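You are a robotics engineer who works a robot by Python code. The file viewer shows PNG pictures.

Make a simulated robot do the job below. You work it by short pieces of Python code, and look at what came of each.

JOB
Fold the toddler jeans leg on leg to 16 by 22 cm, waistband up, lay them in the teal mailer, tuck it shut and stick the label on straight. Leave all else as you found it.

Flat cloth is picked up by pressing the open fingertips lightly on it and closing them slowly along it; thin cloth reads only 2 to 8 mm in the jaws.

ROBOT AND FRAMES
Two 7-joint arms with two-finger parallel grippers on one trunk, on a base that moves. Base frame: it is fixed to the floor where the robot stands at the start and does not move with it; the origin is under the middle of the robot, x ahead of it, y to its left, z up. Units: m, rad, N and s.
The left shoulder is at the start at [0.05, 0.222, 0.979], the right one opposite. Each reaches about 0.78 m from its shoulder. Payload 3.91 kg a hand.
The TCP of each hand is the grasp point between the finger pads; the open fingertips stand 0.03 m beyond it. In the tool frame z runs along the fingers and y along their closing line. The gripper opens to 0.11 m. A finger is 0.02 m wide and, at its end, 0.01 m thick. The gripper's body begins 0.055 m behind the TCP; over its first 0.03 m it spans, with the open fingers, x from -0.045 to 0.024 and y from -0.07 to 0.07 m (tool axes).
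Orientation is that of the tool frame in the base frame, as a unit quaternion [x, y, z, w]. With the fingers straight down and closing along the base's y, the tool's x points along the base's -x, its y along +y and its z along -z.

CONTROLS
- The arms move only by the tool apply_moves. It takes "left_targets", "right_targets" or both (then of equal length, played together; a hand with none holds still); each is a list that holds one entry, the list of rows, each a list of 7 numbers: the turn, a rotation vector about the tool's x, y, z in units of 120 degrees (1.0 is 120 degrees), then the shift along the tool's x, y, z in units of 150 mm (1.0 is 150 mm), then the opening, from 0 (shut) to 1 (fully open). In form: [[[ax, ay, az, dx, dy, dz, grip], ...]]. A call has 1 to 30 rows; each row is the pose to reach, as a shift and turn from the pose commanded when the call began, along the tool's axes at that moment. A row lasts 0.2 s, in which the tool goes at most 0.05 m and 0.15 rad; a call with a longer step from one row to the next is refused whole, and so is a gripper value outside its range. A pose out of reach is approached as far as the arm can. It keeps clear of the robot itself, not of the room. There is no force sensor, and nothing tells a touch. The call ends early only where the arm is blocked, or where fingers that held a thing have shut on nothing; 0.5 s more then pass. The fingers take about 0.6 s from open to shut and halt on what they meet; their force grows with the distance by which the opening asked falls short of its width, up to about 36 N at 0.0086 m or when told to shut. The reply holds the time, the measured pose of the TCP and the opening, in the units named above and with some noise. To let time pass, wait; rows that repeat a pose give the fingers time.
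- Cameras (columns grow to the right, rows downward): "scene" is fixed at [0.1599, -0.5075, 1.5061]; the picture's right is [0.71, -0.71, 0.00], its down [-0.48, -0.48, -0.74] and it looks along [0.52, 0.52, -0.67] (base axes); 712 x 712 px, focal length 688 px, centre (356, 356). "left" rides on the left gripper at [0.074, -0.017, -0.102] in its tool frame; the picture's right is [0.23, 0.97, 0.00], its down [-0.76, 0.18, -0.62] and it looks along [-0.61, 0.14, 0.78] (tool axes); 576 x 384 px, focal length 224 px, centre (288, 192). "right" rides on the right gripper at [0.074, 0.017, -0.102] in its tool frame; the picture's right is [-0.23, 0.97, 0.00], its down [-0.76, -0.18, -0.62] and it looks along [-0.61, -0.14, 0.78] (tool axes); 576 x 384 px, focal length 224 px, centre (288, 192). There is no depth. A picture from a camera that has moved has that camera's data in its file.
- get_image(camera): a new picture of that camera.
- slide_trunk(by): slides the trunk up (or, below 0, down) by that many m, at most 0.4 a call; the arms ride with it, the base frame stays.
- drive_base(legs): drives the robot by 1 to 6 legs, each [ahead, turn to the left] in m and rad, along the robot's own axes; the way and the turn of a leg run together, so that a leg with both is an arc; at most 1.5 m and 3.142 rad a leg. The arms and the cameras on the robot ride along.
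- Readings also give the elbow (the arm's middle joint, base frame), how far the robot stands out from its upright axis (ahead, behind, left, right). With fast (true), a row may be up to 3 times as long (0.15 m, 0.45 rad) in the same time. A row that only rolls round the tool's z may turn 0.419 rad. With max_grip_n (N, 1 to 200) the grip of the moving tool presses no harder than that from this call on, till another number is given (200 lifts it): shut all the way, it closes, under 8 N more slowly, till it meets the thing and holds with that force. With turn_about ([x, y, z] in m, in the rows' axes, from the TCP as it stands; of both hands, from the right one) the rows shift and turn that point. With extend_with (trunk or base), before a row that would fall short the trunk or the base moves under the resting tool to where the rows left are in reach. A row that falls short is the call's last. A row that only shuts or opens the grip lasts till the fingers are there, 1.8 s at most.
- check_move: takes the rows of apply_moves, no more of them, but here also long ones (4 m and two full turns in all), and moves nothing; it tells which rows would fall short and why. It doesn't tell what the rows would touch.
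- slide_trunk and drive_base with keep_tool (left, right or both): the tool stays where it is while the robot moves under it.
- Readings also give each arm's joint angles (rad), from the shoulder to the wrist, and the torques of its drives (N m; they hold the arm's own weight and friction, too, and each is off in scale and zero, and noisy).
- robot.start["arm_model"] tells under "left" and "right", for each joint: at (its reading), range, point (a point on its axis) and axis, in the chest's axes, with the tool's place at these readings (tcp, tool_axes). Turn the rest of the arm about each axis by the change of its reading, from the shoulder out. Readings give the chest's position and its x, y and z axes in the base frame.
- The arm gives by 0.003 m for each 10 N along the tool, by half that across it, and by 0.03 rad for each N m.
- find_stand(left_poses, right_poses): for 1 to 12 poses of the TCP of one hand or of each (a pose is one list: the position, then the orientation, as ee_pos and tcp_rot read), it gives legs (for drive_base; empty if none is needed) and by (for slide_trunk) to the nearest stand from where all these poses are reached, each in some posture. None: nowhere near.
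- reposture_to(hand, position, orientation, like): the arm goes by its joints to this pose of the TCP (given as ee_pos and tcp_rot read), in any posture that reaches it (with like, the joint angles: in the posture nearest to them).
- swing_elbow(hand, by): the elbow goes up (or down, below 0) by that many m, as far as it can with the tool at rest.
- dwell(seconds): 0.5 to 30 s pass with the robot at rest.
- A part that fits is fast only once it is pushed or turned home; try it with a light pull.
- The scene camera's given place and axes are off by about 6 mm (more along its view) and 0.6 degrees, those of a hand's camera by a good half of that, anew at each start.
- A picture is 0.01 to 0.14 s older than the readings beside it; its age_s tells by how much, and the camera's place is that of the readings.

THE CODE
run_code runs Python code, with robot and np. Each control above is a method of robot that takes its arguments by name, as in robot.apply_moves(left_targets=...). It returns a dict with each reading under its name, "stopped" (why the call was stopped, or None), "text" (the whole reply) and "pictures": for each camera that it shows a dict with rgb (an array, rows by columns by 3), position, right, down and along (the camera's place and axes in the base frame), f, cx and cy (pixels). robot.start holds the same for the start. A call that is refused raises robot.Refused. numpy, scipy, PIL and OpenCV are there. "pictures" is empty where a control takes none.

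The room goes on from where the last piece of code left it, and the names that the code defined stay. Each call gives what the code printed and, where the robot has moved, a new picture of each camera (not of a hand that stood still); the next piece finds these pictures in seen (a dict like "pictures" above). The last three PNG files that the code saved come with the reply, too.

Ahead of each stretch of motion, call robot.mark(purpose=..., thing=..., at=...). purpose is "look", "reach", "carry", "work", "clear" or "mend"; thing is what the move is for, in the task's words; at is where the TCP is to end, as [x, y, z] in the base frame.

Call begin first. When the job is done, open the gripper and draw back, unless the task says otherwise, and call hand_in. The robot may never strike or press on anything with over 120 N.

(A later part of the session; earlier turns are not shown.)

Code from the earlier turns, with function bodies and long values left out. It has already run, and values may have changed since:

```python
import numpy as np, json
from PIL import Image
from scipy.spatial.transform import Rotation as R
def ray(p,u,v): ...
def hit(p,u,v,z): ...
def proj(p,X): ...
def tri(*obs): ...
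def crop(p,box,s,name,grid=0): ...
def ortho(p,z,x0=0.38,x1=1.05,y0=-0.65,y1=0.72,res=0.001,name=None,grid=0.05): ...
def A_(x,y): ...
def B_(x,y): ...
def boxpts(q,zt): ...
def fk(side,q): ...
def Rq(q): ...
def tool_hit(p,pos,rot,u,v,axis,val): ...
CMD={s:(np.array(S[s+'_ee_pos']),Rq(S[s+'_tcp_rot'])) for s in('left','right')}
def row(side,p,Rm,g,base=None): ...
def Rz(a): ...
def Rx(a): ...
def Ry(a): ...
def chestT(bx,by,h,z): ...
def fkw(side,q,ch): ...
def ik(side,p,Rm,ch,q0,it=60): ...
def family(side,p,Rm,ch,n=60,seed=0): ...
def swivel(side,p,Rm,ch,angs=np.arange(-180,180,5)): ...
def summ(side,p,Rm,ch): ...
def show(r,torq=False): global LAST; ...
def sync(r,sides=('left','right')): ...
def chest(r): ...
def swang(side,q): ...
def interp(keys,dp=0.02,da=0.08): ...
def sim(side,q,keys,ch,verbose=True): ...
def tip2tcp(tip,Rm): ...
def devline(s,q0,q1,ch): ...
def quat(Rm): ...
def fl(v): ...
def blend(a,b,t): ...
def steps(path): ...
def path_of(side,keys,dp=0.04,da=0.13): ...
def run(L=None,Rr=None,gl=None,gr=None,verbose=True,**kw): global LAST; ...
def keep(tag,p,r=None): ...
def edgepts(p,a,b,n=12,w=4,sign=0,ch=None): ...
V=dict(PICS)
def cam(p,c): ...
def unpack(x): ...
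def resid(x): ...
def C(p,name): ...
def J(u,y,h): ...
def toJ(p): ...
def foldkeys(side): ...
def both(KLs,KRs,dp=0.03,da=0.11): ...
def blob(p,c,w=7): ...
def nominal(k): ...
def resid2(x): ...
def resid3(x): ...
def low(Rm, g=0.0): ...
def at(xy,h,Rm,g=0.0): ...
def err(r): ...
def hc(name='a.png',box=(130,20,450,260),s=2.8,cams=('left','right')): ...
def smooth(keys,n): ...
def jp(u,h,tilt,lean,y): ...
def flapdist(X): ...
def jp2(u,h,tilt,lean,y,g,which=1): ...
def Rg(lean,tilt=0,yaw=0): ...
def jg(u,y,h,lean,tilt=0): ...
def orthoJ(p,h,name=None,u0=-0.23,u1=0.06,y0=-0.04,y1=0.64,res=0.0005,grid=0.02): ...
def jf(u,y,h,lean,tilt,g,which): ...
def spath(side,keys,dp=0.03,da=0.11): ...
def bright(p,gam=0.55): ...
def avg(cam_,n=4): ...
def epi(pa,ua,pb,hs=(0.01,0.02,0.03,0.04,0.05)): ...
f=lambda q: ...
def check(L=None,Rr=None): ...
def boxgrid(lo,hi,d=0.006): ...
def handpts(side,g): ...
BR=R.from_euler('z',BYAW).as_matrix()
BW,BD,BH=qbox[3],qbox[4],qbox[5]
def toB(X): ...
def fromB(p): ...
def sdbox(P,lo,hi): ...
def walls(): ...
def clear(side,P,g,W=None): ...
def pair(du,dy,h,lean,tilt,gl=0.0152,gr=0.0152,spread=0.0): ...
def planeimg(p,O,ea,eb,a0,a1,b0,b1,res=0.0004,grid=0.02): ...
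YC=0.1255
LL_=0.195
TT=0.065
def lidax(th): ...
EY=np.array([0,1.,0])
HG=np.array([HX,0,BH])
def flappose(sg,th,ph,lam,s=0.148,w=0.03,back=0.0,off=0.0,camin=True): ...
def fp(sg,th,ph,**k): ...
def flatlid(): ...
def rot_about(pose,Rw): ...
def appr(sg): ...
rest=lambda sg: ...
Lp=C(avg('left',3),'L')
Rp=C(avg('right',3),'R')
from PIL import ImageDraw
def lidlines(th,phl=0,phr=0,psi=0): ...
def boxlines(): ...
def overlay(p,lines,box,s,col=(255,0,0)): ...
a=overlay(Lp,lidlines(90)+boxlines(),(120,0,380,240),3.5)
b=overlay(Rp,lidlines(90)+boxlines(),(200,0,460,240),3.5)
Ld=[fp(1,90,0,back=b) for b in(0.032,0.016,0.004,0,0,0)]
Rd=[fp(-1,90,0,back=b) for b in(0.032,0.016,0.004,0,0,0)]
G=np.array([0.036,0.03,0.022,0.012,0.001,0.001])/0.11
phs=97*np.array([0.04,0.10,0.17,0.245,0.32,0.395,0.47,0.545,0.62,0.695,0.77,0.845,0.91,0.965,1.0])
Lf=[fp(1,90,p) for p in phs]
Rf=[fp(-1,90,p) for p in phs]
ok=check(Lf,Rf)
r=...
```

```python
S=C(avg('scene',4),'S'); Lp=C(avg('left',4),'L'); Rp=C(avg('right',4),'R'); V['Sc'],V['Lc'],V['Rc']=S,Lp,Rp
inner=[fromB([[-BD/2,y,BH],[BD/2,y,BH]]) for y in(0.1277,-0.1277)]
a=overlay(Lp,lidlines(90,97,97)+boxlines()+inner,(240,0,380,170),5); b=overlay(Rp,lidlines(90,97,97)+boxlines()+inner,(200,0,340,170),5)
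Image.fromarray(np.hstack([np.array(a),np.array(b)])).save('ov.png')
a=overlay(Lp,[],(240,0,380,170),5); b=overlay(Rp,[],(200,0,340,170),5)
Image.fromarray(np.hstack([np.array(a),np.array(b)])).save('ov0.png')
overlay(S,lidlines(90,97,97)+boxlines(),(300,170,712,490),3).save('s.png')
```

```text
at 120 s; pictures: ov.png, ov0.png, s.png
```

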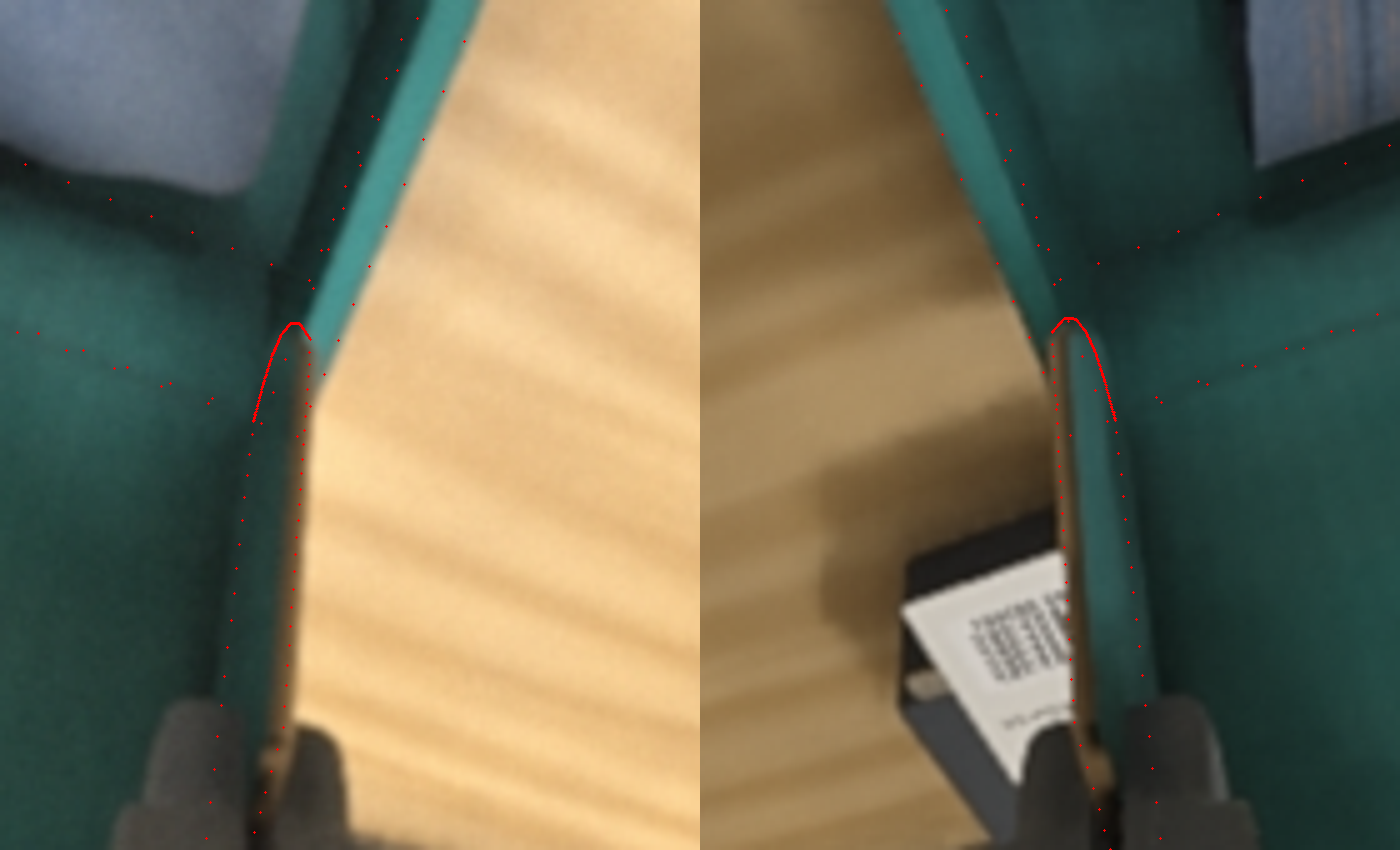

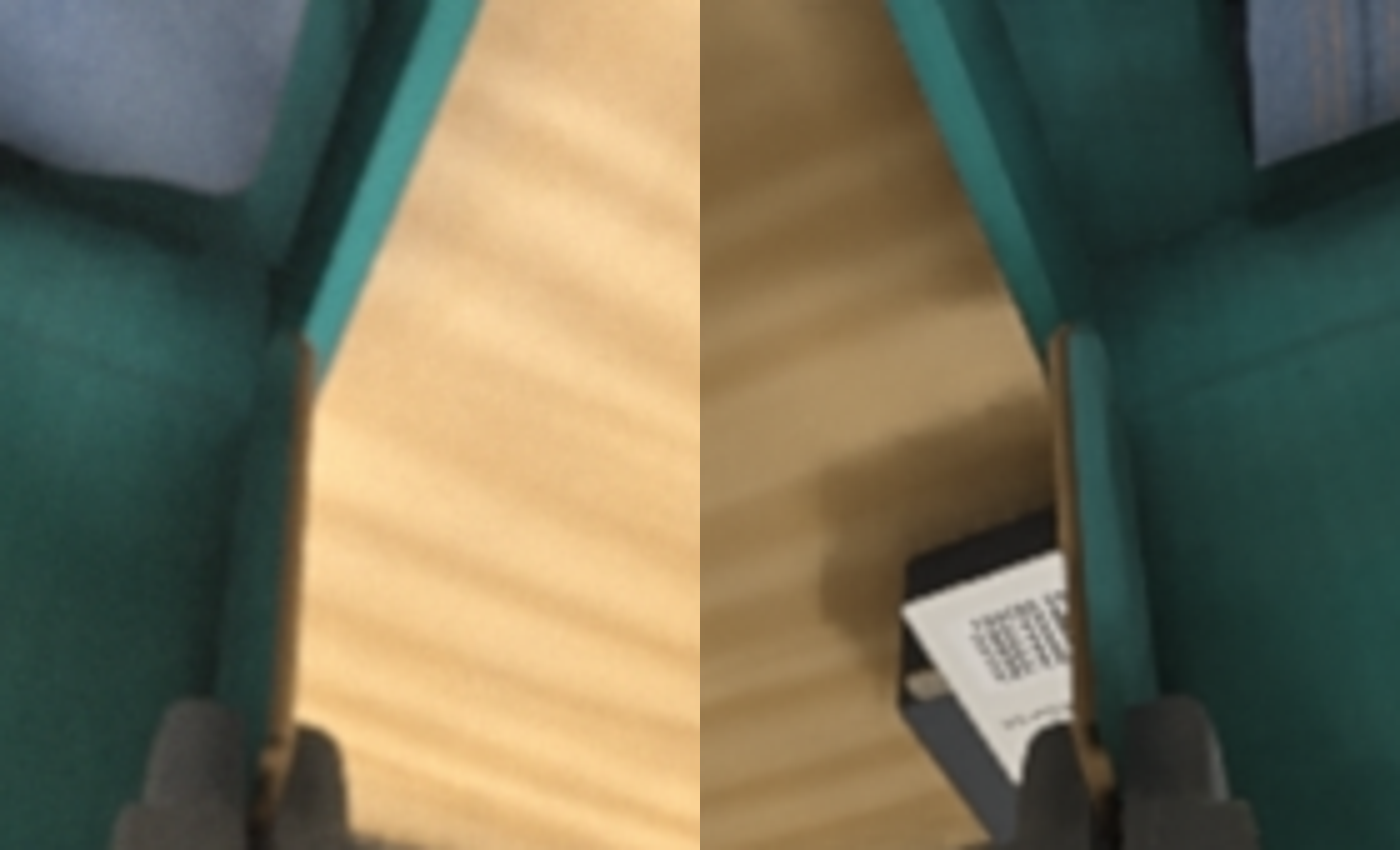

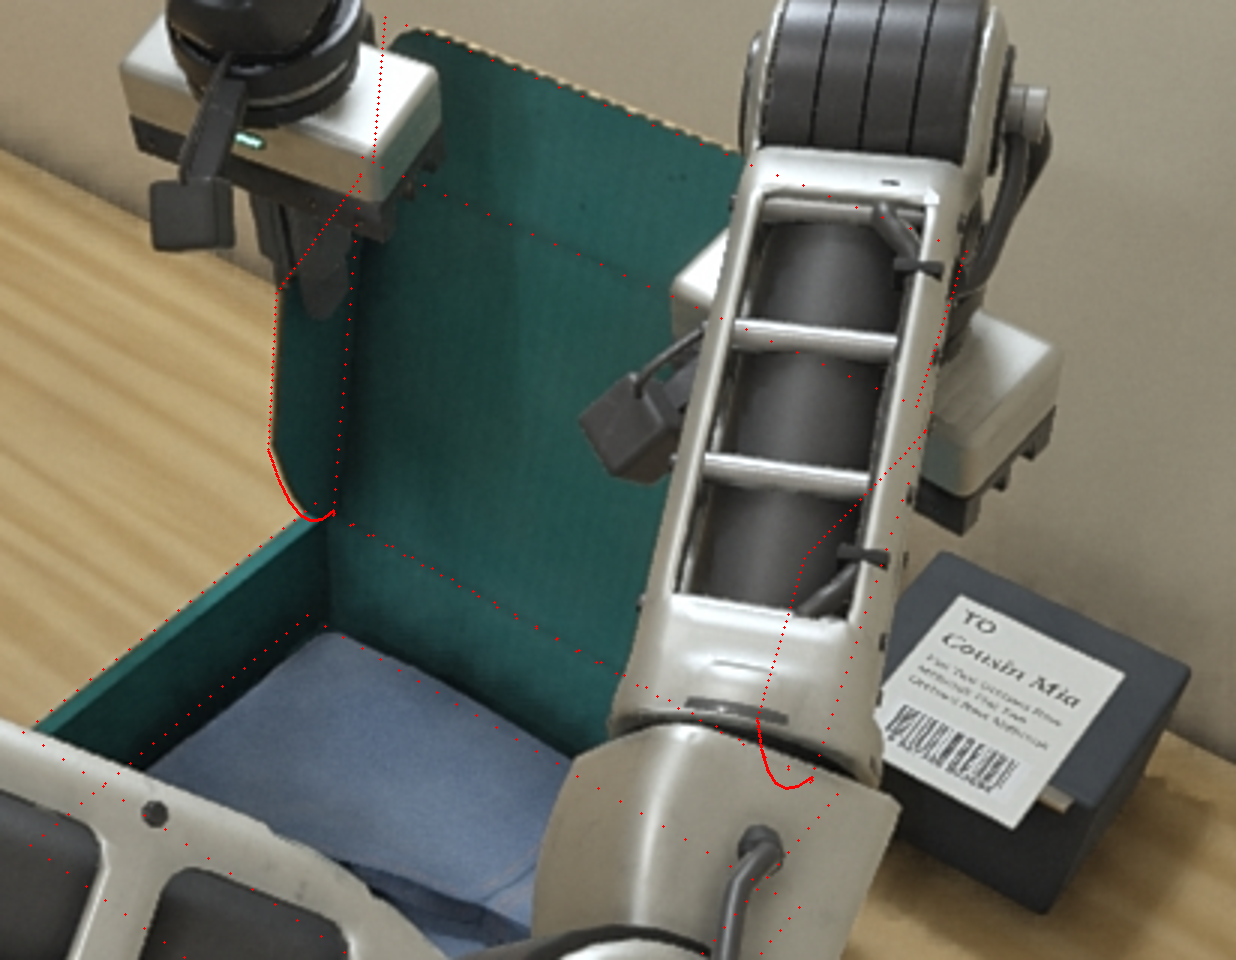

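```python
print({s:[np.round(j['range'],2).tolist() for j in robot.start['arm_model'][s]['joints']] if 'joints' in robot.start['arm_model'][s] else robot.start['arm_model'][s].keys() for s in('left','right')})
def tuckax(th,psi):
    u,n=lidax(th); p=np.radians(psi); return u*np.cos(p)+n*np.sin(p), n*np.cos(p)-u*np.sin(p)   # along flap, inner normal
def tp(th,psi,t=0.035,ov=0.022,cam=1,lam=0,back=0.0,off=0.0):
    u,n=lidax(th); et,en=tuckax(th,psi); l=np.radians(lam)
    z=-(np.cos(l)*EY+np.sin(l)*et); x=cam*(np.cos(l)*et-np.sin(l)*EY); y=np.cross(z,x)
    tip=HG+u*LL_+et*t+EY*(0.12-ov)+en*off
    return fromB(tip-z*(0.03+back)),BR@np.c_[x,y,z]
ch=chest(r); TH=42
qL,_=sim('left',r['left_joint angles'],[CMD['left']]+[fp(1,t,97) for t in(75,60,50,TH)],ch)
qR,_=sim('right',r['right_joint angles'],[CMD['right']]+[fp(-1,t,97) for t in(75,60,50,TH)],ch)
for cam_ in(1,-1):
    print('cam',cam_)
    a=fp(1,TH,97,back=0.04); b=tp(TH,0,cam=cam_,back=0.05)
    m=blend(a,b,0.3); m=(a[0]+BR@[0,0.075,0.01],m[1])
    sim('left',qL,[fp(1,TH,97),a,m,b,tp(TH,0,cam=cam_),tp(TH-4,45,cam=cam_),tp(TH-10,90,cam=cam_)],ch)
```

```text
{'left': dict_keys(['at', 'range', 'point', 'axis', 'slides', 'tcp', 'tool_axes']), 'right': dict_keys(['at', 'range', 'point', 'axis', 'slides', 'tcp', 'tool_axes'])}
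    [ 0.65  -0.068  1.032] q [ 1.52 -0.17 -1.6   1.45  0.95 -1.64  1.8 ] sw 93 elb [0.541 0.207 1.202] ely 0.199 0.207 
    [ 0.612 -0.07   1.004] q [ 1.48 -0.24 -1.79  1.62  0.71 -1.73  2.08] sw 113 elb [0.536 0.189 1.189] ely 0.189 0.206 
    [ 0.591 -0.072  0.98 ] q [ 1.44 -0.32 -1.95  1.64  0.56 -1.81  2.23] sw 132 elb [0.526 0.167 1.175] ely 0.167 0.185 
    [ 0.578 -0.072  0.958] q [ 1.34 -0.37 -2.06  1.6   0.41 -1.9   2.3 ] sw 143 elb [0.514 0.153 1.148] ely 0.152 0.162 
    [ 0.664 -0.308  1.032] q [ 0.37  1.21 -0.27  2.06  1.   -1.35  0.64] sw 68 elb [ 0.317 -0.445  1.122] ely -0.445 -0.407 
    [ 0.626 -0.31   1.004] q [-0.49  1.25  0.3   2.27  0.69 -0.92  0.83] sw 70 elb [ 0.234 -0.454  1.132] ely -0.464 -0.450 
    [ 0.606 -0.311  0.98 ] q [-0.65  0.98  0.35  2.31  0.43 -0.72  0.76] sw 52 elb [ 0.177 -0.421  1.08 ] ely -0.448 -0.421 
    [ 0.592 -0.312  0.958] q [-0.71  0.79  0.32  2.27  0.25 -0.5   0.71] sw 39 elb [ 0.139 -0.386  1.05 ] ely -0.413 -0.386 
cam 1
    [ 0.541 -0.076  0.975] q [ 1.34 -0.38 -2.01  1.71  0.41 -1.98  2.3 ] sw 144 elb [0.514 0.152 1.148] ely 0.152 0.152 ERR 0.011
    [ 0.537 -0.001  0.985] q [ 1.39  0.17 -1.89  2.26  0.35 -1.57  2.57] sw 118 elb [0.542 0.309 1.158] ely 0.152 0.309 ERR 0.005
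    [ 0.564 -0.015  1.027] q [ 1.17  0.64 -1.77  1.91  0.62  0.32  2.76] sw 99 elb [0.479 0.439 1.117] ely 0.317 0.447 
    [ 0.568 -0.065  1.027] q [ 1.12  0.48 -1.7   1.83  0.65  0.23  2.73] sw 97 elb [0.494 0.398 1.096] ely 0.398 0.433 
    [ 0.55  -0.066  0.989] q [ 0.91  0.48 -1.59  1.79  0.22  0.22  2.14] sw 91 elb [0.466 0.396 1.05 ] ely 0.396 0.398 
    [ 0.555 -0.066  0.947] q [ 0.73  0.43 -1.46  1.65 -0.21  0.32  1.53] sw 84 elb [0.438 0.385 1.013] ely 0.385 0.396 
cam -1
    [ 0.541 -0.076  0.975] q [ 1.34 -0.38 -2.01  1.71  0.41 -1.98  2.3 ] sw 144 elb [0.514 0.152 1.148] ely 0.152 0.152 ERR 0.011
    [ 0.537 -0.001  0.985] q [ 1.63 -0.34 -2.47  2.14  0.12 -1.97  2.45] sw 179 elb [0.529 0.167 1.22 ] ely 0.152 0.167 ERR 0.009
    [ 0.564 -0.015  1.027] q [ 1.76  0.27 -2.54  1.91 -1.6  -0.92  2.23] sw 146 elb [0.538 0.348 1.258] ely 0.162 0.348 
    [ 0.568 -0.065  1.027] q [ 1.72  0.16 -2.45  1.83 -1.49 -0.87  2.2 ] sw 146 elb [0.546 0.312 1.247] ely 0.312 0.342 
    [ 0.55  -0.066  0.989] q [ 1.63  0.11 -2.5   1.79 -1.48 -0.93  1.27] sw 150 elb [0.549 0.298 1.219] ely 0.298 0.312 
    [ 0.555 -0.066  0.947] q [ 1.52  0.06 -2.54  1.65 -1.53 -0.98  0.41] sw 152 elb [0.548 0.286 1.186] ely 0.286 0.297
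at 120 s; pictures: none, as the robot has not moved
```

```python
for s in('left','right'): print(s,np.round(robot.start['arm_model'][s]['range'],2).tolist())
q,e,pts=ik('left',*CMD['left'],ch,r['left_joint angles']); print(np.round(pts,3))
q,e,pts=ik('right',*CMD['right'],ch,r['right_joint angles']); print(np.round(pts,3))
```

```text
left [[-1.15, 2.97], [-0.4, 2.57], [-2.57, 2.57], [0.03, 2.51], [-2.86, 2.86], [-2.01, 2.01], [-3.0, 3.0]]
right [[-1.15, 2.97], [-0.4, 2.57], [-2.57, 2.57], [0.03, 2.51], [-2.86, 2.86], [-2.01, 2.01], [-3.0, 3.0]]
[[ 0.252  0.211  1.218]
 [ 0.252  0.275  1.218]
 [ 0.339  0.257  1.215]
 [ 0.539  0.195  1.209]
 [ 0.583  0.112  1.215]
 [ 0.636 -0.076  1.231]
 [ 0.653 -0.073  1.178]]
[[ 0.255 -0.105  1.218]
 [ 0.256 -0.169  1.218]
 [ 0.296 -0.24   1.183]
 [ 0.408 -0.401  1.108]
 [ 0.493 -0.379  1.143]
 [ 0.65  -0.301  1.231]
 [ 0.667 -0.302  1.178]]
at 120 s; pictures: none, as the robot has not moved
```

```python
def panels(th,phl,phr,psi):
    u,n=lidax(th); P={}
    for k in('front','Lwall','Rwall','back'): P[k]=(np.zeros(3),np.eye(3),*walls()[k])
    P['table']=(np.zeros(3),np.eye(3),[-0.16,-1,-0.03],[0.3,1,0])
    P['lid']=(HG,np.c_[u,EY,n],[0,-YC,-0.0015],[LL_,YC,0.0015])
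    et,en=tuckax(th,psi); P['tuck']=(HG+u*LL_,np.c_[et,EY,en],[0,-0.12,-0.0015],[TT,0.12,0.0015])
    for sg,ph in((1,phl),(-1,phr)):
        p=np.radians(ph); ew=sg*EY*np.cos(p)+n*np.sin(p); e2=n*np.cos(p)-sg*EY*np.sin(p)
        for i,(w0,w1) in enumerate(((0,0.016),(0.016,0.032),(0.032,0.048),(0.048,0.0635))):
            P['fl%s%d'%('L' if sg>0 else 'R',i)]=(HG+sg*EY*YC,np.c_[u,ew,e2],[0.003+0.08*(w0/0.0635)**2,w0,-0.0015],[0.186-w0*0.35,w1,0.0015])
    return P
def clr(side,P,g,PN,thr=0.02,skip=()):
    best={}
    for i,(p,Rm) in enumerate(P):
        pn=PN[i] if isinstance(PN,list) else PN
        for nm,H in handpts(side,g if np.isscalar(g) else g[min(i,len(g)-1)]).items():
            X=toB(p+H@Rm.T)
            for w,(O,A,lo,hi) in pn.items():
                if w in skip: continue
                d=sdbox((X-O)@A,lo,hi).min(); k=w[:3] if w.startswith('fl') else w
                if d<best.get(k,(9,))[0]: best[k]=(round(float(d),4),nm,i)
    print(' clr',side,{k:v for k,v in best.items() if v[0]<thr})
def spath2(start,keys,dp=0.03,da=0.11,side='left'):
    old=CMD[side]; CMD[side]=start
    try: return spath(side,keys,dp,da)
    finally: CMD[side]=old
def rot_about(pose,axis,deg,d=(0,0,0),tipoff=0.03):
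    p,Rm=pose; tip=p+Rm[:,2]*tipoff; Q=R.from_rotvec(BR@np.array(axis,float)*np.radians(deg)).as_matrix(); R2=Q@Rm
    return tip+BR@np.array(d,float)-R2[:,2]*tipoff,R2
for TH in(48,42):
  for dxb in(0,-0.1):
    ch2=(ch[0]+np.array([dxb,0,0]),ch[1]); print('=== TH',TH,'base',dxb)
    q0,_,_=ik('left',*CMD['left'],ch2,r['left_joint angles'])
    qL,_=sim('left',q0,[CMD['left'],fp(1,70,97),fp(1,55,97),fp(1,TH,97)],ch2)
    u,n=lidax(TH)
    for cam_ in(1,):
        a=rot_about(fp(1,TH,97,back=0.036),n,18); 
        if toB(a[0])[1]<toB(fp(1,TH,97,back=0.036)[0])[1]: a=rot_about(fp(1,TH,97,back=0.036),n,-18)
        b=tp(TH,0,cam=cam_,back=0.05)
        m=blend(a,b,0.45); m=(m[0]+BR@(EY*0.025+n*0.008),m[1])
        K=[a,m,b,tp(TH,0,cam=cam_)]
        P=spath2(fp(1,TH,97),K); print(len(P)); clr('left',P,0.03,panels(TH,90,97,0))
        sim('left',qL,[fp(1,TH,97)]+K+[tp(TH-4,45,cam=cam_),tp(32,90,cam=cam_)],ch2)
```

```text
=== TH 48 base 0
    [ 0.636 -0.069  1.024] q [ 1.51 -0.19 -1.66  1.53  0.87 -1.67  1.9 ] sw 99 elb [0.54  0.204 1.199] ely 0.199 0.207 
    [ 0.601 -0.071  0.992] q [ 1.46 -0.27 -1.87  1.64  0.64 -1.77  2.16] sw 122 elb [0.532 0.179 1.183] ely 0.179 0.202 
    [ 0.587 -0.072  0.975] q [ 1.43 -0.34 -1.98  1.64  0.54 -1.83  2.26] sw 136 elb [0.523 0.162 1.171] ely 0.162 0.175 
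24
 clr left {'tuck': (0.0135, 'f-', 23), 'flL': (0.0051, 'f+', 1)}
    [ 0.557 -0.066  0.992] q [ 1.47 -0.2  -2.    1.95  0.35 -1.74  2.42] sw 139 elb [0.538 0.203 1.181] ely 0.168 0.203 
    [ 0.56  -0.018  1.01 ] q [ 1.37  0.47 -1.78  2.23  0.37 -0.89  2.6 ] sw 103 elb [0.518 0.395 1.158] ely 0.211 0.395 
    [ 0.581 -0.014  1.044] q [ 1.3   0.62 -1.85  1.89  0.75  0.37  2.84] sw 103 elb [0.492 0.435 1.145] ely 0.399 0.441 
    [ 0.584 -0.064  1.044] q [ 1.24  0.47 -1.77  1.8   0.79  0.28  2.8 ] sw 101 elb [0.508 0.395 1.125] ely 0.395 0.429 
    [ 0.563 -0.065  1.008] q [ 1.01  0.48 -1.63  1.8   0.38  0.23  2.17] sw 93 elb [0.481 0.397 1.072] ely 0.395 0.397 
    [ 0.555 -0.066  0.947] q [ 0.76  0.44 -1.49  1.65 -0.12  0.32  1.46] sw 85 elb [0.442 0.385 1.017] ely 0.385 0.397 
=== TH 48 base -0.1
    [ 0.636 -0.069  1.024] q [ 1.49 -0.22 -1.63  1.13  0.86 -1.45  1.6 ] sw 95 elb [0.437 0.193 1.195] ely 0.152 0.193 ERR 0.022
    [ 0.601 -0.071  0.992] q [ 1.44 -0.23 -1.82  1.35  0.58 -1.52  1.92] sw 111 elb [0.435 0.192 1.177] ely 0.192 0.196 
    [ 0.587 -0.072  0.975] q [ 1.4  -0.26 -1.92  1.37  0.45 -1.57  2.05] sw 121 elb [0.43  0.184 1.164] ely 0.184 0.191 
24
 clr left {'tuck': (0.0135, 'f-', 23), 'flL': (0.0051, 'f+', 1)}
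    [ 0.557 -0.066  0.992] q [ 1.44 -0.06 -1.91  1.73  0.29 -1.44  2.21] sw 120 elb [0.444 0.243 1.172] ely 0.192 0.243 
    [ 0.56  -0.018  1.01 ] q [ 1.36  0.46 -1.67  1.89  0.67 -0.64  2.25] sw 96 elb [0.419 0.393 1.158] ely 0.250 0.393 
    [ 0.581 -0.014  1.044] q [ 1.69  0.27 -2.4   1.46  1.18  0.88  2.87] sw 137 elb [0.441 0.345 1.24 ] ely 0.345 0.406 
    [ 0.584 -0.064  1.044] q [ 1.65  0.15 -2.35  1.36  1.23  0.83  2.87] sw 137 elb [0.448 0.309 1.229] ely 0.309 0.339 
    [ 0.563 -0.065  1.008] q [ 1.51  0.2  -2.25  1.38  1.13  0.75  1.95] sw 130 elb [0.445 0.322 1.189] ely 0.309 0.322 
    [ 0.555 -0.066  0.947] q [ 1.29  0.2  -2.14  1.24  0.93  0.75  0.98] sw 124 elb [0.432 0.32  1.127] ely 0.320 0.323 
=== TH 42 base 0
    [ 0.636 -0.069  1.024] q [ 1.51 -0.19 -1.66  1.53  0.87 -1.67  1.9 ] sw 99 elb [0.54  0.204 1.199] ely 0.199 0.207 
    [ 0.601 -0.071  0.992] q [ 1.46 -0.27 -1.87  1.64  0.64 -1.77  2.16] sw 122 elb [0.532 0.179 1.183] ely 0.179 0.202 
    [ 0.578 -0.072  0.958] q [ 1.34 -0.37 -2.05  1.6   0.4  -1.9   2.29] sw 143 elb [0.514 0.153 1.147] ely 0.153 0.174 
24
 clr left {'tuck': (0.0135, 'f-', 23), 'flL': (0.0052, 'f+', 1)}
    [ 0.545 -0.067  0.972] q [ 1.39 -0.25 -2.1   1.91  0.22 -1.82  2.45] sw 149 elb [0.53  0.187 1.159] ely 0.158 0.187 
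    [ 0.547 -0.019  0.991] q [ 1.38  0.42 -1.92  2.25  0.12 -0.96  2.75] sw 112 elb [0.523 0.382 1.157] ely 0.194 0.382 
    [ 0.564 -0.015  1.027] q [ 1.08  0.65 -1.67  1.91  0.37  0.28  2.98] sw 95 elb [0.469 0.441 1.1  ] ely 0.387 0.445 
    [ 0.568 -0.065  1.027] q [ 1.06  0.49 -1.63  1.83  0.38  0.2   2.96] sw 93 elb [0.487 0.399 1.083] ely 0.399 0.434 
    [ 0.55  -0.066  0.989] q [ 0.85  0.48 -1.52  1.79 -0.06  0.22  2.38] sw 87 elb [0.457 0.396 1.039] ely 0.396 0.399 
    [ 0.555 -0.066  0.947] q [ 0.65  0.42 -1.36  1.65 -0.48  0.35  1.74] sw 78 elb [0.423 0.381 0.999] ely 0.381 0.396 
=== TH 42 base -0.1
    [ 0.636 -0.069  1.024] q [ 1.49 -0.22 -1.63  1.13  0.86 -1.45  1.6 ] sw 95 elb [0.437 0.193 1.195] ely 0.152 0.193 ERR 0.022
    [ 0.601 -0.071  0.992] q [ 1.44 -0.23 -1.82  1.35  0.58 -1.52  1.92] sw 111 elb [0.435 0.192 1.177] ely 0.192 0.196 
    [ 0.578 -0.072  0.958] q [ 1.36 -0.3  -2.01  1.36  0.35 -1.62  2.14] sw 129 elb [0.424 0.174 1.151] ely 0.174 0.190 
24
 clr left {'tuck': (0.0135, 'f-', 23), 'flL': (0.0052, 'f+', 1)}
    [ 0.545 -0.067  0.972] q [ 1.41 -0.11 -2.03  1.71  0.17 -1.51  2.31] sw 131 elb [0.441 0.227 1.163] ely 0.181 0.227 
    [ 0.547 -0.019  0.991] q [ 1.38  0.45 -1.81  1.94  0.34 -0.65  2.5 ] sw 104 elb [0.421 0.389 1.161] ely 0.234 0.389 
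    [ 0.564 -0.015  1.027] q [ 1.43  0.44 -2.02  1.5   0.75  0.64  2.91] sw 114 elb [0.423 0.389 1.171] ely 0.389 0.409 
    [ 0.568 -0.065  1.027] q [ 1.4   0.3  -1.98  1.41  0.79  0.59  2.9 ] sw 114 elb [0.435 0.35  1.161] ely 0.350 0.383 
    [ 0.55  -0.066  0.989] q [ 1.19  0.33 -1.81  1.39  0.51  0.53  2.12] sw 104 elb [0.416 0.357 1.108] ely 0.350 0.357 
    [ 0.555 -0.066  0.947] q [ 1.01  0.29 -1.65  1.24  0.19  0.59  1.39] sw 95 elb [0.396 0.344 1.063] ely 0.344 0.356
at 120 s; pictures: none, as the robot has not moved
```

```python
def transL(TH,cam_,start=None):
    u,n=lidax(TH)
    a=rot_about(fp(1,TH,97,back=0.036),n,18)
    if toB(a[0])[1]<toB(fp(1,TH,97,back=0.036)[0])[1]: a=rot_about(fp(1,TH,97,back=0.036),n,-18)
    b=tp(TH,0,cam=cam_,back=0.05)
    m=blend(a,b,0.45); m=(m[0]+BR@(EY*0.025+n*0.008),m[1])
    return [a,m,b]
for TH in(48,45):
  for cam_ in(1,-1):
    K=transL(TH,cam_)+[tp(TH,0,cam=cam_)]
    P=spath2(fp(1,TH,97),K); print('TH',TH,'cam',cam_,len(P)); clr('left',P,0.03,panels(TH,90,97,0))
    idx=np.unique(np.linspace(0,len(P)-1,17).round().astype(int))
    full=[fp(1,t,97) for t in np.linspace(90,TH,8)[1:]]+[P[i] for i in idx]+[tp(TH-(TH-32)*k,90*k,cam=cam_) for k in np.linspace(0,1,7)[1:]]
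    Rfull=[fp(-1,t,97) for t in np.linspace(90,TH,8)[1:]]
    check(full,None)
    qL,_=sim('left',r['left_joint angles'],[CMD['left'],fp(1,70,97),fp(1,TH,97)]+K+[tp(TH-4,45,cam=cam_),tp(32,90,cam=cam_)],ch)
check(None,Rfull)
```

```text
TH 48 cam 1 24
 clr left {'tuck': (0.0135, 'f-', 23), 'flL': (0.0051, 'f+', 1)}
check: every row is in reach
    [ 0.636 -0.069  1.024] q [ 1.51 -0.19 -1.66  1.53  0.87 -1.67  1.9 ] sw 99 elb [0.54  0.204 1.198] ely 0.199 0.207 
    [ 0.587 -0.072  0.975] q [ 1.43 -0.34 -1.98  1.64  0.54 -1.83  2.26] sw 136 elb [0.523 0.163 1.171] ely 0.163 0.202 
    [ 0.557 -0.066  0.992] q [ 1.47 -0.2  -2.    1.95  0.35 -1.74  2.42] sw 138 elb [0.538 0.203 1.181] ely 0.168 0.203 
    [ 0.56  -0.018  1.01 ] q [ 1.36  0.47 -1.77  2.23  0.37 -0.89  2.6 ] sw 103 elb [0.518 0.395 1.158] ely 0.211 0.395 
    [ 0.581 -0.014  1.044] q [ 1.3   0.62 -1.85  1.89  0.75  0.37  2.84] sw 103 elb [0.493 0.435 1.145] ely 0.399 0.441 
    [ 0.584 -0.064  1.044] q [ 1.24  0.47 -1.77  1.8   0.79  0.28  2.8 ] sw 101 elb [0.508 0.395 1.125] ely 0.395 0.429 
    [ 0.563 -0.065  1.008] q [ 1.01  0.48 -1.63  1.8   0.38  0.23  2.17] sw 93 elb [0.481 0.397 1.072] ely 0.395 0.397 
    [ 0.555 -0.066  0.947] q [ 0.76  0.44 -1.49  1.65 -0.12  0.32  1.46] sw 86 elb [0.442 0.385 1.017] ely 0.385 0.397 
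TH 48 cam -1 23
 clr left {'tuck': (0.0135, 'f-', 22), 'flL': (0.0051, 'f+', 1)}
check: left hand would fall short: row 28 (row 28: the arm would meet the robot's body; short by 0.0 m and 0.087 rad; another posture of the arm reaches the last pose; with extend_with the robot looks for a place from which the rows are in reach)
    [ 0.636 -0.069  1.024] q [ 1.51 -0.19 -1.66  1.53  0.87 -1.67  1.9 ] sw 99 elb [0.54  0.204 1.198] ely 0.199 0.207 
    [ 0.587 -0.072  0.975] q [ 1.43 -0.34 -1.98  1.64  0.54 -1.83  2.26] sw 136 elb [0.523 0.163 1.171] ely 0.163 0.202 
    [ 0.557 -0.066  0.992] q [ 1.47 -0.2  -2.    1.95  0.35 -1.74  2.42] sw 138 elb [0.538 0.203 1.181] ely 0.168 0.203 
    [ 0.56  -0.018  1.01 ] q [ 1.76 -0.11 -2.54  2.19 -0.38 -1.58  2.41] sw 168 elb [0.544 0.235 1.259] ely 0.205 0.235 
    [ 0.581 -0.014  1.044] q [ 1.82  0.27 -2.54  1.89 -1.61 -0.92  2.42] sw 146 elb [0.536 0.347 1.274] ely 0.245 0.347 
    [ 0.584 -0.064  1.044] q [ 1.77  0.16 -2.45  1.8  -1.51 -0.86  2.4 ] sw 146 elb [0.544 0.312 1.263] ely 0.312 0.341 
    [ 0.563 -0.065  1.008] q [ 1.69  0.12 -2.49  1.8  -1.48 -0.92  1.43] sw 149 elb [0.548 0.301 1.237] ely 0.301 0.312 
    [ 0.555 -0.066  0.947] q [ 1.52  0.06 -2.55  1.65 -1.53 -0.98  0.41] sw 152 elb [0.548 0.286 1.186] ely 0.286 0.300 
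TH 45 cam 1 24
 clr left {'tuck': (0.0135, 'f-', 23), 'flL': (0.0052, 'f+', 1)}
check: every row is in reach
    [ 0.636 -0.069  1.024] q [ 1.51 -0.19 -1.66  1.53  0.87 -1.67  1.9 ] sw 99 elb [0.54  0.204 1.198] ely 0.199 0.207 
    [ 0.582 -0.072  0.966] q [ 1.4  -0.36 -2.03  1.62  0.49 -1.86  2.3 ] sw 141 elb [0.519 0.155 1.164] ely 0.155 0.202 
    [ 0.551 -0.067  0.982] q [ 1.46 -0.24 -2.06  1.94  0.3  -1.77  2.46] sw 146 elb [0.535 0.191 1.177] ely 0.160 0.191 
    [ 0.553 -0.019  1.001] q [ 1.39  0.44 -1.87  2.25  0.23 -0.91  2.71] sw 109 elb [0.523 0.387 1.164] ely 0.199 0.387 
    [ 0.573 -0.015  1.036] q [ 1.16  0.64 -1.71  1.9   0.48  0.3   2.97] sw 97 elb [0.478 0.44  1.115] ely 0.393 0.443 
    [ 0.576 -0.065  1.036] q [ 1.12  0.48 -1.66  1.82  0.49  0.22  2.95] sw 95 elb [0.495 0.399 1.097] ely 0.399 0.433 
    [ 0.556 -0.066  0.999] q [ 0.91  0.48 -1.55  1.8   0.05  0.21  2.37] sw 89 elb [0.466 0.397 1.05 ] ely 0.397 0.399 
    [ 0.555 -0.066  0.947] q [ 0.68  0.43 -1.39  1.65 -0.4   0.34  1.69] sw 80 elb [0.428 0.383 1.003] ely 0.383 0.396 
TH 45 cam -1 23
 clr left {'tuck': (0.0135, 'f-', 22), 'flL': (0.0051, 'f+', 1)}
check: every row is in reach
    [ 0.636 -0.069  1.024] q [ 1.51 -0.19 -1.66  1.53  0.87 -1.67  1.9 ] sw 99 elb [0.54  0.204 1.198] ely 0.199 0.207 
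    [ 0.582 -0.072  0.966] q [ 1.4  -0.36 -2.03  1.62  0.49 -1.86  2.3 ] sw 141 elb [0.519 0.155 1.164] ely 0.155 0.202 
    [ 0.551 -0.067  0.982] q [ 1.46 -0.24 -2.06  1.94  0.3  -1.77  2.46] sw 146 elb [0.535 0.191 1.177] ely 0.160 0.191 
    [ 0.553 -0.019  1.001] q [ 1.66 -0.07 -2.53  2.17 -0.46 -1.61  2.3 ] sw 165 elb [0.548 0.245 1.23 ] ely 0.193 0.245 
    [ 0.573 -0.015  1.036] q [ 1.8   0.27 -2.54  1.9  -1.6  -0.93  2.33] sw 146 elb [0.537 0.346 1.268] ely 0.254 0.346 
    [ 0.576 -0.065  1.036] q [ 1.75  0.15 -2.46  1.82 -1.5  -0.87  2.3 ] sw 146 elb [0.545 0.311 1.256] ely 0.311 0.340 
    [ 0.556 -0.066  0.999] q [ 1.66  0.1  -2.5   1.8  -1.47 -0.93  1.35] sw 150 elb [0.549 0.297 1.23 ] ely 0.297 0.310 
    [ 0.555 -0.066  0.947] q [ 1.52  0.06 -2.55  1.65 -1.53 -0.98  0.41] sw 152 elb [0.548 0.286 1.186] ely 0.286 0.296 
check: every row is in reach
at 120 s; pictures: scene
```

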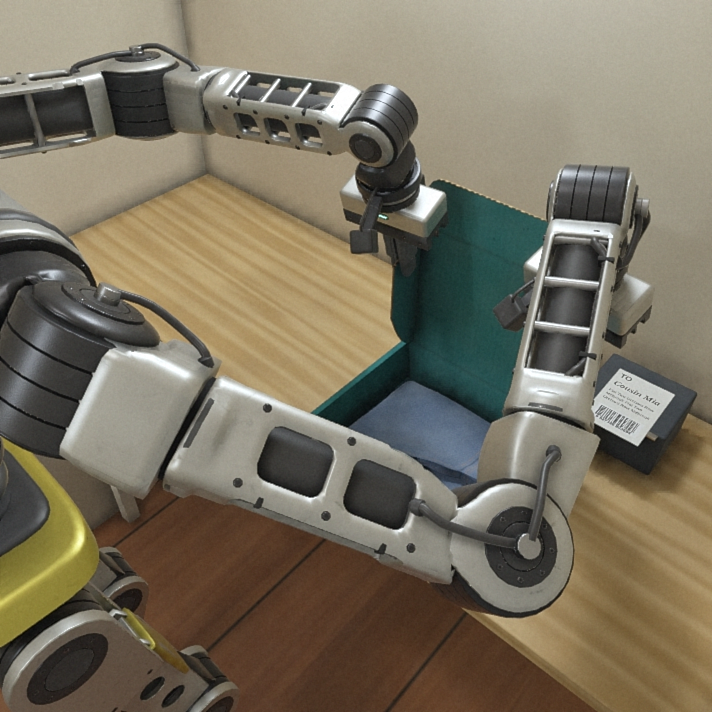

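```python
TH=48
ths=90-(90-TH)*np.array([0.04,0.12,0.22,0.33,0.44,0.55,0.65,0.74,0.82,0.89,0.95,1.0])
Lf=[fp(1,t,97.5) for t in ths]; Rf=[fp(-1,t,97.5) for t in ths]
print(steps([CMD['left']]+Lf))
robot.mark(purpose="work",thing="lid of the teal mailer",at=[float(x) for x in Rf[-1][0]])
r=run(Lf,Rf); err(r)
S=C(avg('scene',3),'S'); Lp=C(avg('left',3),'L'); Rp=C(avg('right',3),'R'); V['Sd'],V['Ld'],V['Rd']=S,Lp,Rp
ln=lidlines(TH,97.5,97.5)+boxlines()+inner
a=overlay(Lp,ln,(180,0,420,190),3.5); b=overlay(Rp,ln,(160,0,400,190),3.5)
Image.fromarray(np.hstack([np.array(a),np.array(b)])).save('ov.png')
overlay(S,ln,(260,200,712,600),2.5).save('s.png')
```

```text
(np.float64(0.014683392434893944), 0.08063421144213817)
t 122.9 stopped None base [0.2057, 0.0556, 0.01] chest [0.2037, 0.0528, 1.2196] out [0.43, 0.29, 0.29, 0.58]
  left [0.5871, -0.0721, 0.9749] [-0.09, 0.863, 0.005, 0.497] gap 0.0022 elb [0.523, 0.161, 1.173] q [1.431, -0.344, -1.983, 1.627, 0.552, -1.829, 2.271] 
  right [0.6033, -0.3097, 0.9754] [0.033, 0.862, 0.03, 0.504] gap 0.0018 elb [0.269, -0.466, 1.246] q [0.124, 1.705, -0.871, 2.297, -0.391, -0.672, 2.061] 
  err left [-0.3  0.1  0.3] mm [0.006 0.005 0.003] [8.34, -1.21, 5.8, -0.14, -0.62, -0.16, 0.09] gap 0.0022
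  err right [1.3 1.3 0.8] mm [-0.003 -0.014  0.009] [4.1, 9.61, 3.51, 1.82, -0.18, -0.13, 0.27] gap 0.0018
at 123 s; pictures: scene, right, left, ov.png, s.png
```

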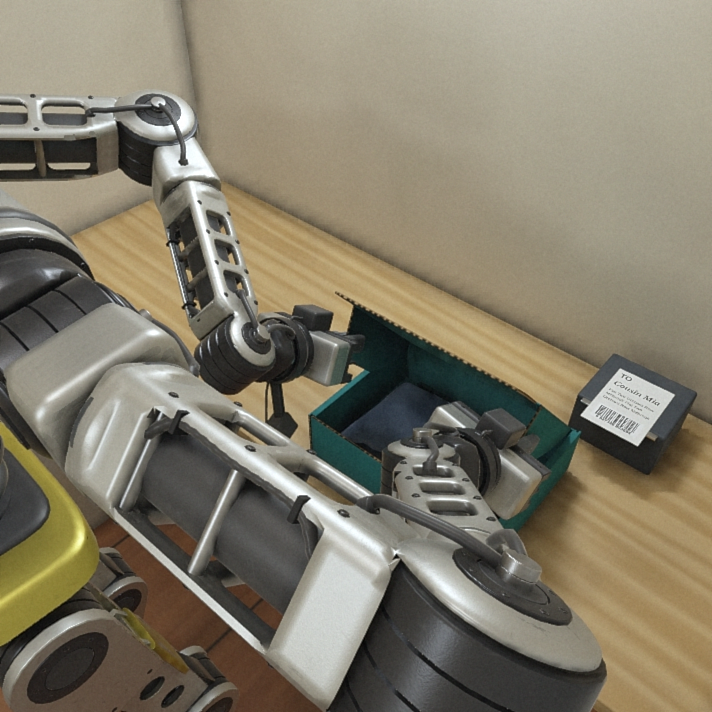

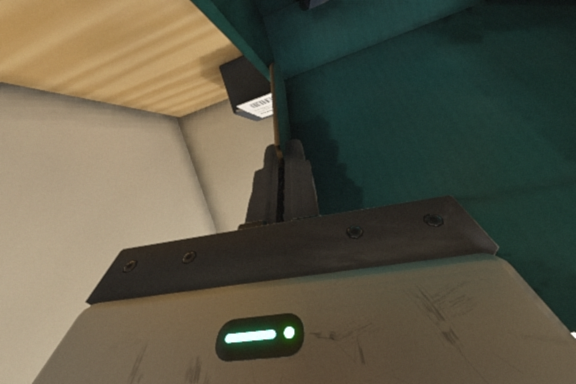

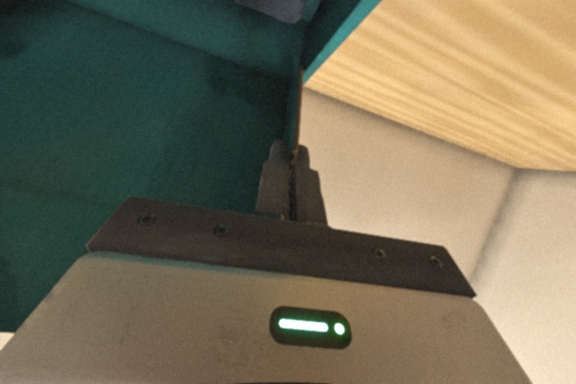

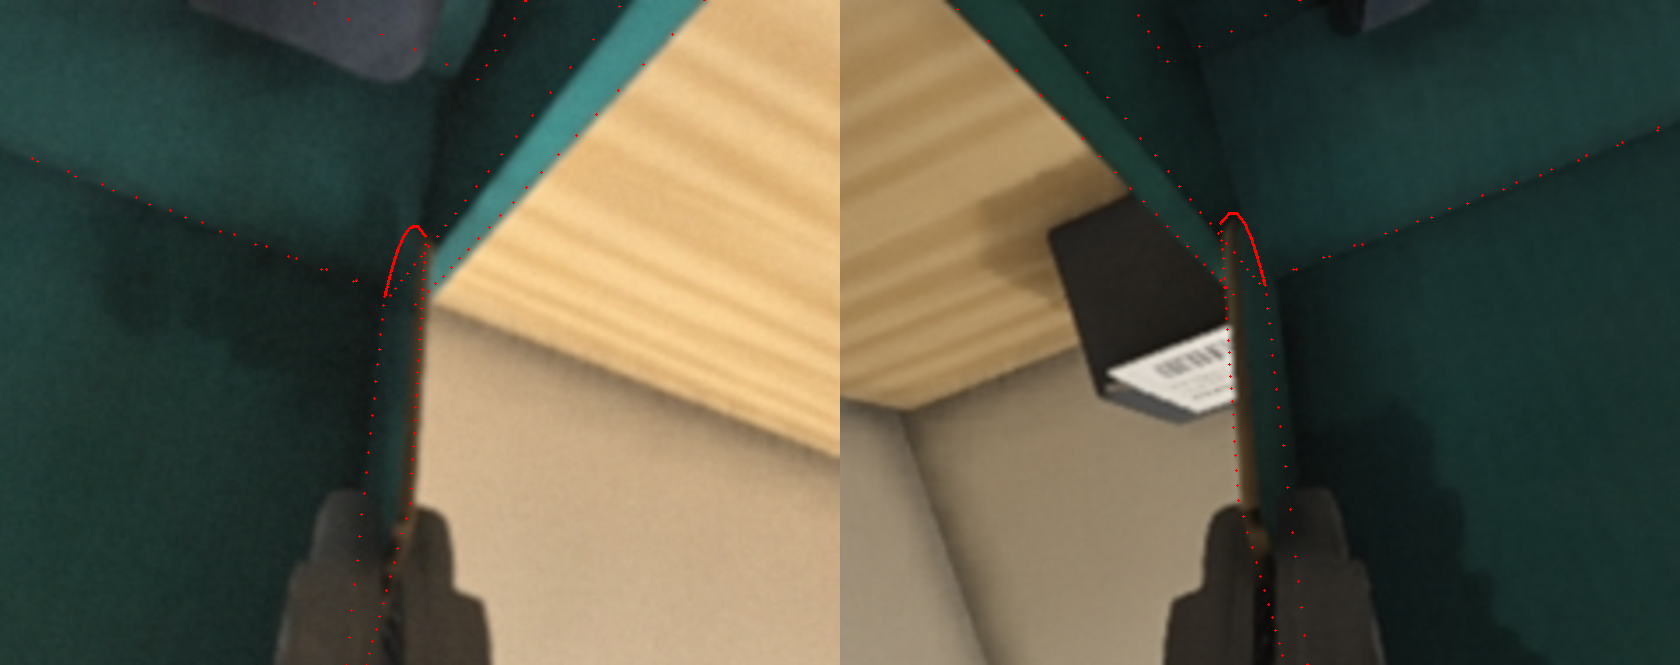

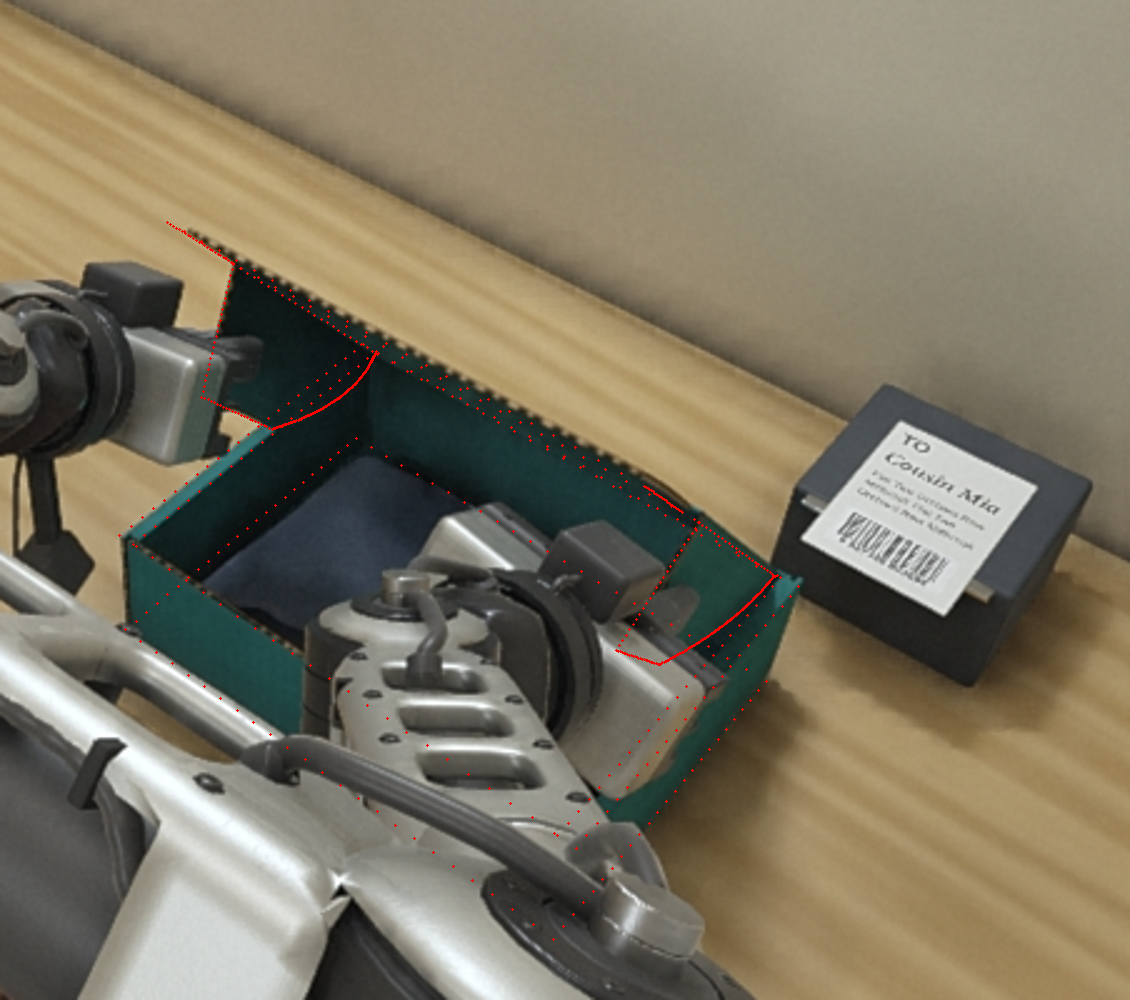

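```python
K=transL(TH,1); K[-1]=tp(TH,0,cam=1,back=0.042)
P=spath('left',K,0.032,0.125); P=[CMD['left']]+P
G=[0.022/0.11]+list(np.interp(np.arange(len(P)-1),[0,3,len(P)-2],[0.028,0.034,0.034])/0.11)
clr('left',P,[g*0.11 for g in G],panels(TH,90,97,0)); print(len(P))
if check(P,None):
    robot.mark(purpose="reach",thing="tuck flap of the teal mailer",at=[float(x) for x in tp(TH,0)[0]])
    r=run(P,None,G); err(r)
    S=C(avg('scene',3),'S'); Lp=C(avg('left',3),'L'); V['Se'],V['Le']=S,Lp
    ln=lidlines(TH,90,97.5)+boxlines()+inner
    overlay(Lp,ln,(130,0,450,230),4).save('ov.png')
```

```text
clr left {'tuck': (0.0161, 'body', 0), 'flL': (0.0026, 'f+', 0)}
20
check: every row is in reach
t 127.7 stopped None base [0.2057, 0.0556, 0.01] chest [0.2036, 0.0529, 1.2193] out [0.43, 0.29, 0.44, 0.58]
  left [0.5812, -0.0221, 1.0443] [0.308, -0.638, 0.654, 0.265] gap 0.0352 elb [0.501, 0.426, 1.154] q [1.339, 0.583, -1.899, 1.878, 0.881, 0.377, 2.73] 
  right [0.6033, -0.3097, 0.976] [0.035, 0.864, 0.029, 0.502] gap 0.0018 elb [0.269, -0.466, 1.246] q [0.124, 1.709, -0.864, 2.299, -0.372, -0.672, 2.051] 
  err left [-0.7 -0.  -0.1] mm [ 0.004 -0.003  0.004] [10.2, 1.1, 6.48, 1.93, -0.06, 0.85, 0.11] gap 0.0352
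  err right [1.3 1.3 1.4] mm [-0.002 -0.008  0.004] [2.98, 8.8, 2.44, 1.39, 0.1, -0.16, 0.16] gap 0.0018
at 128 s; pictures: scene, left, ov.png
```

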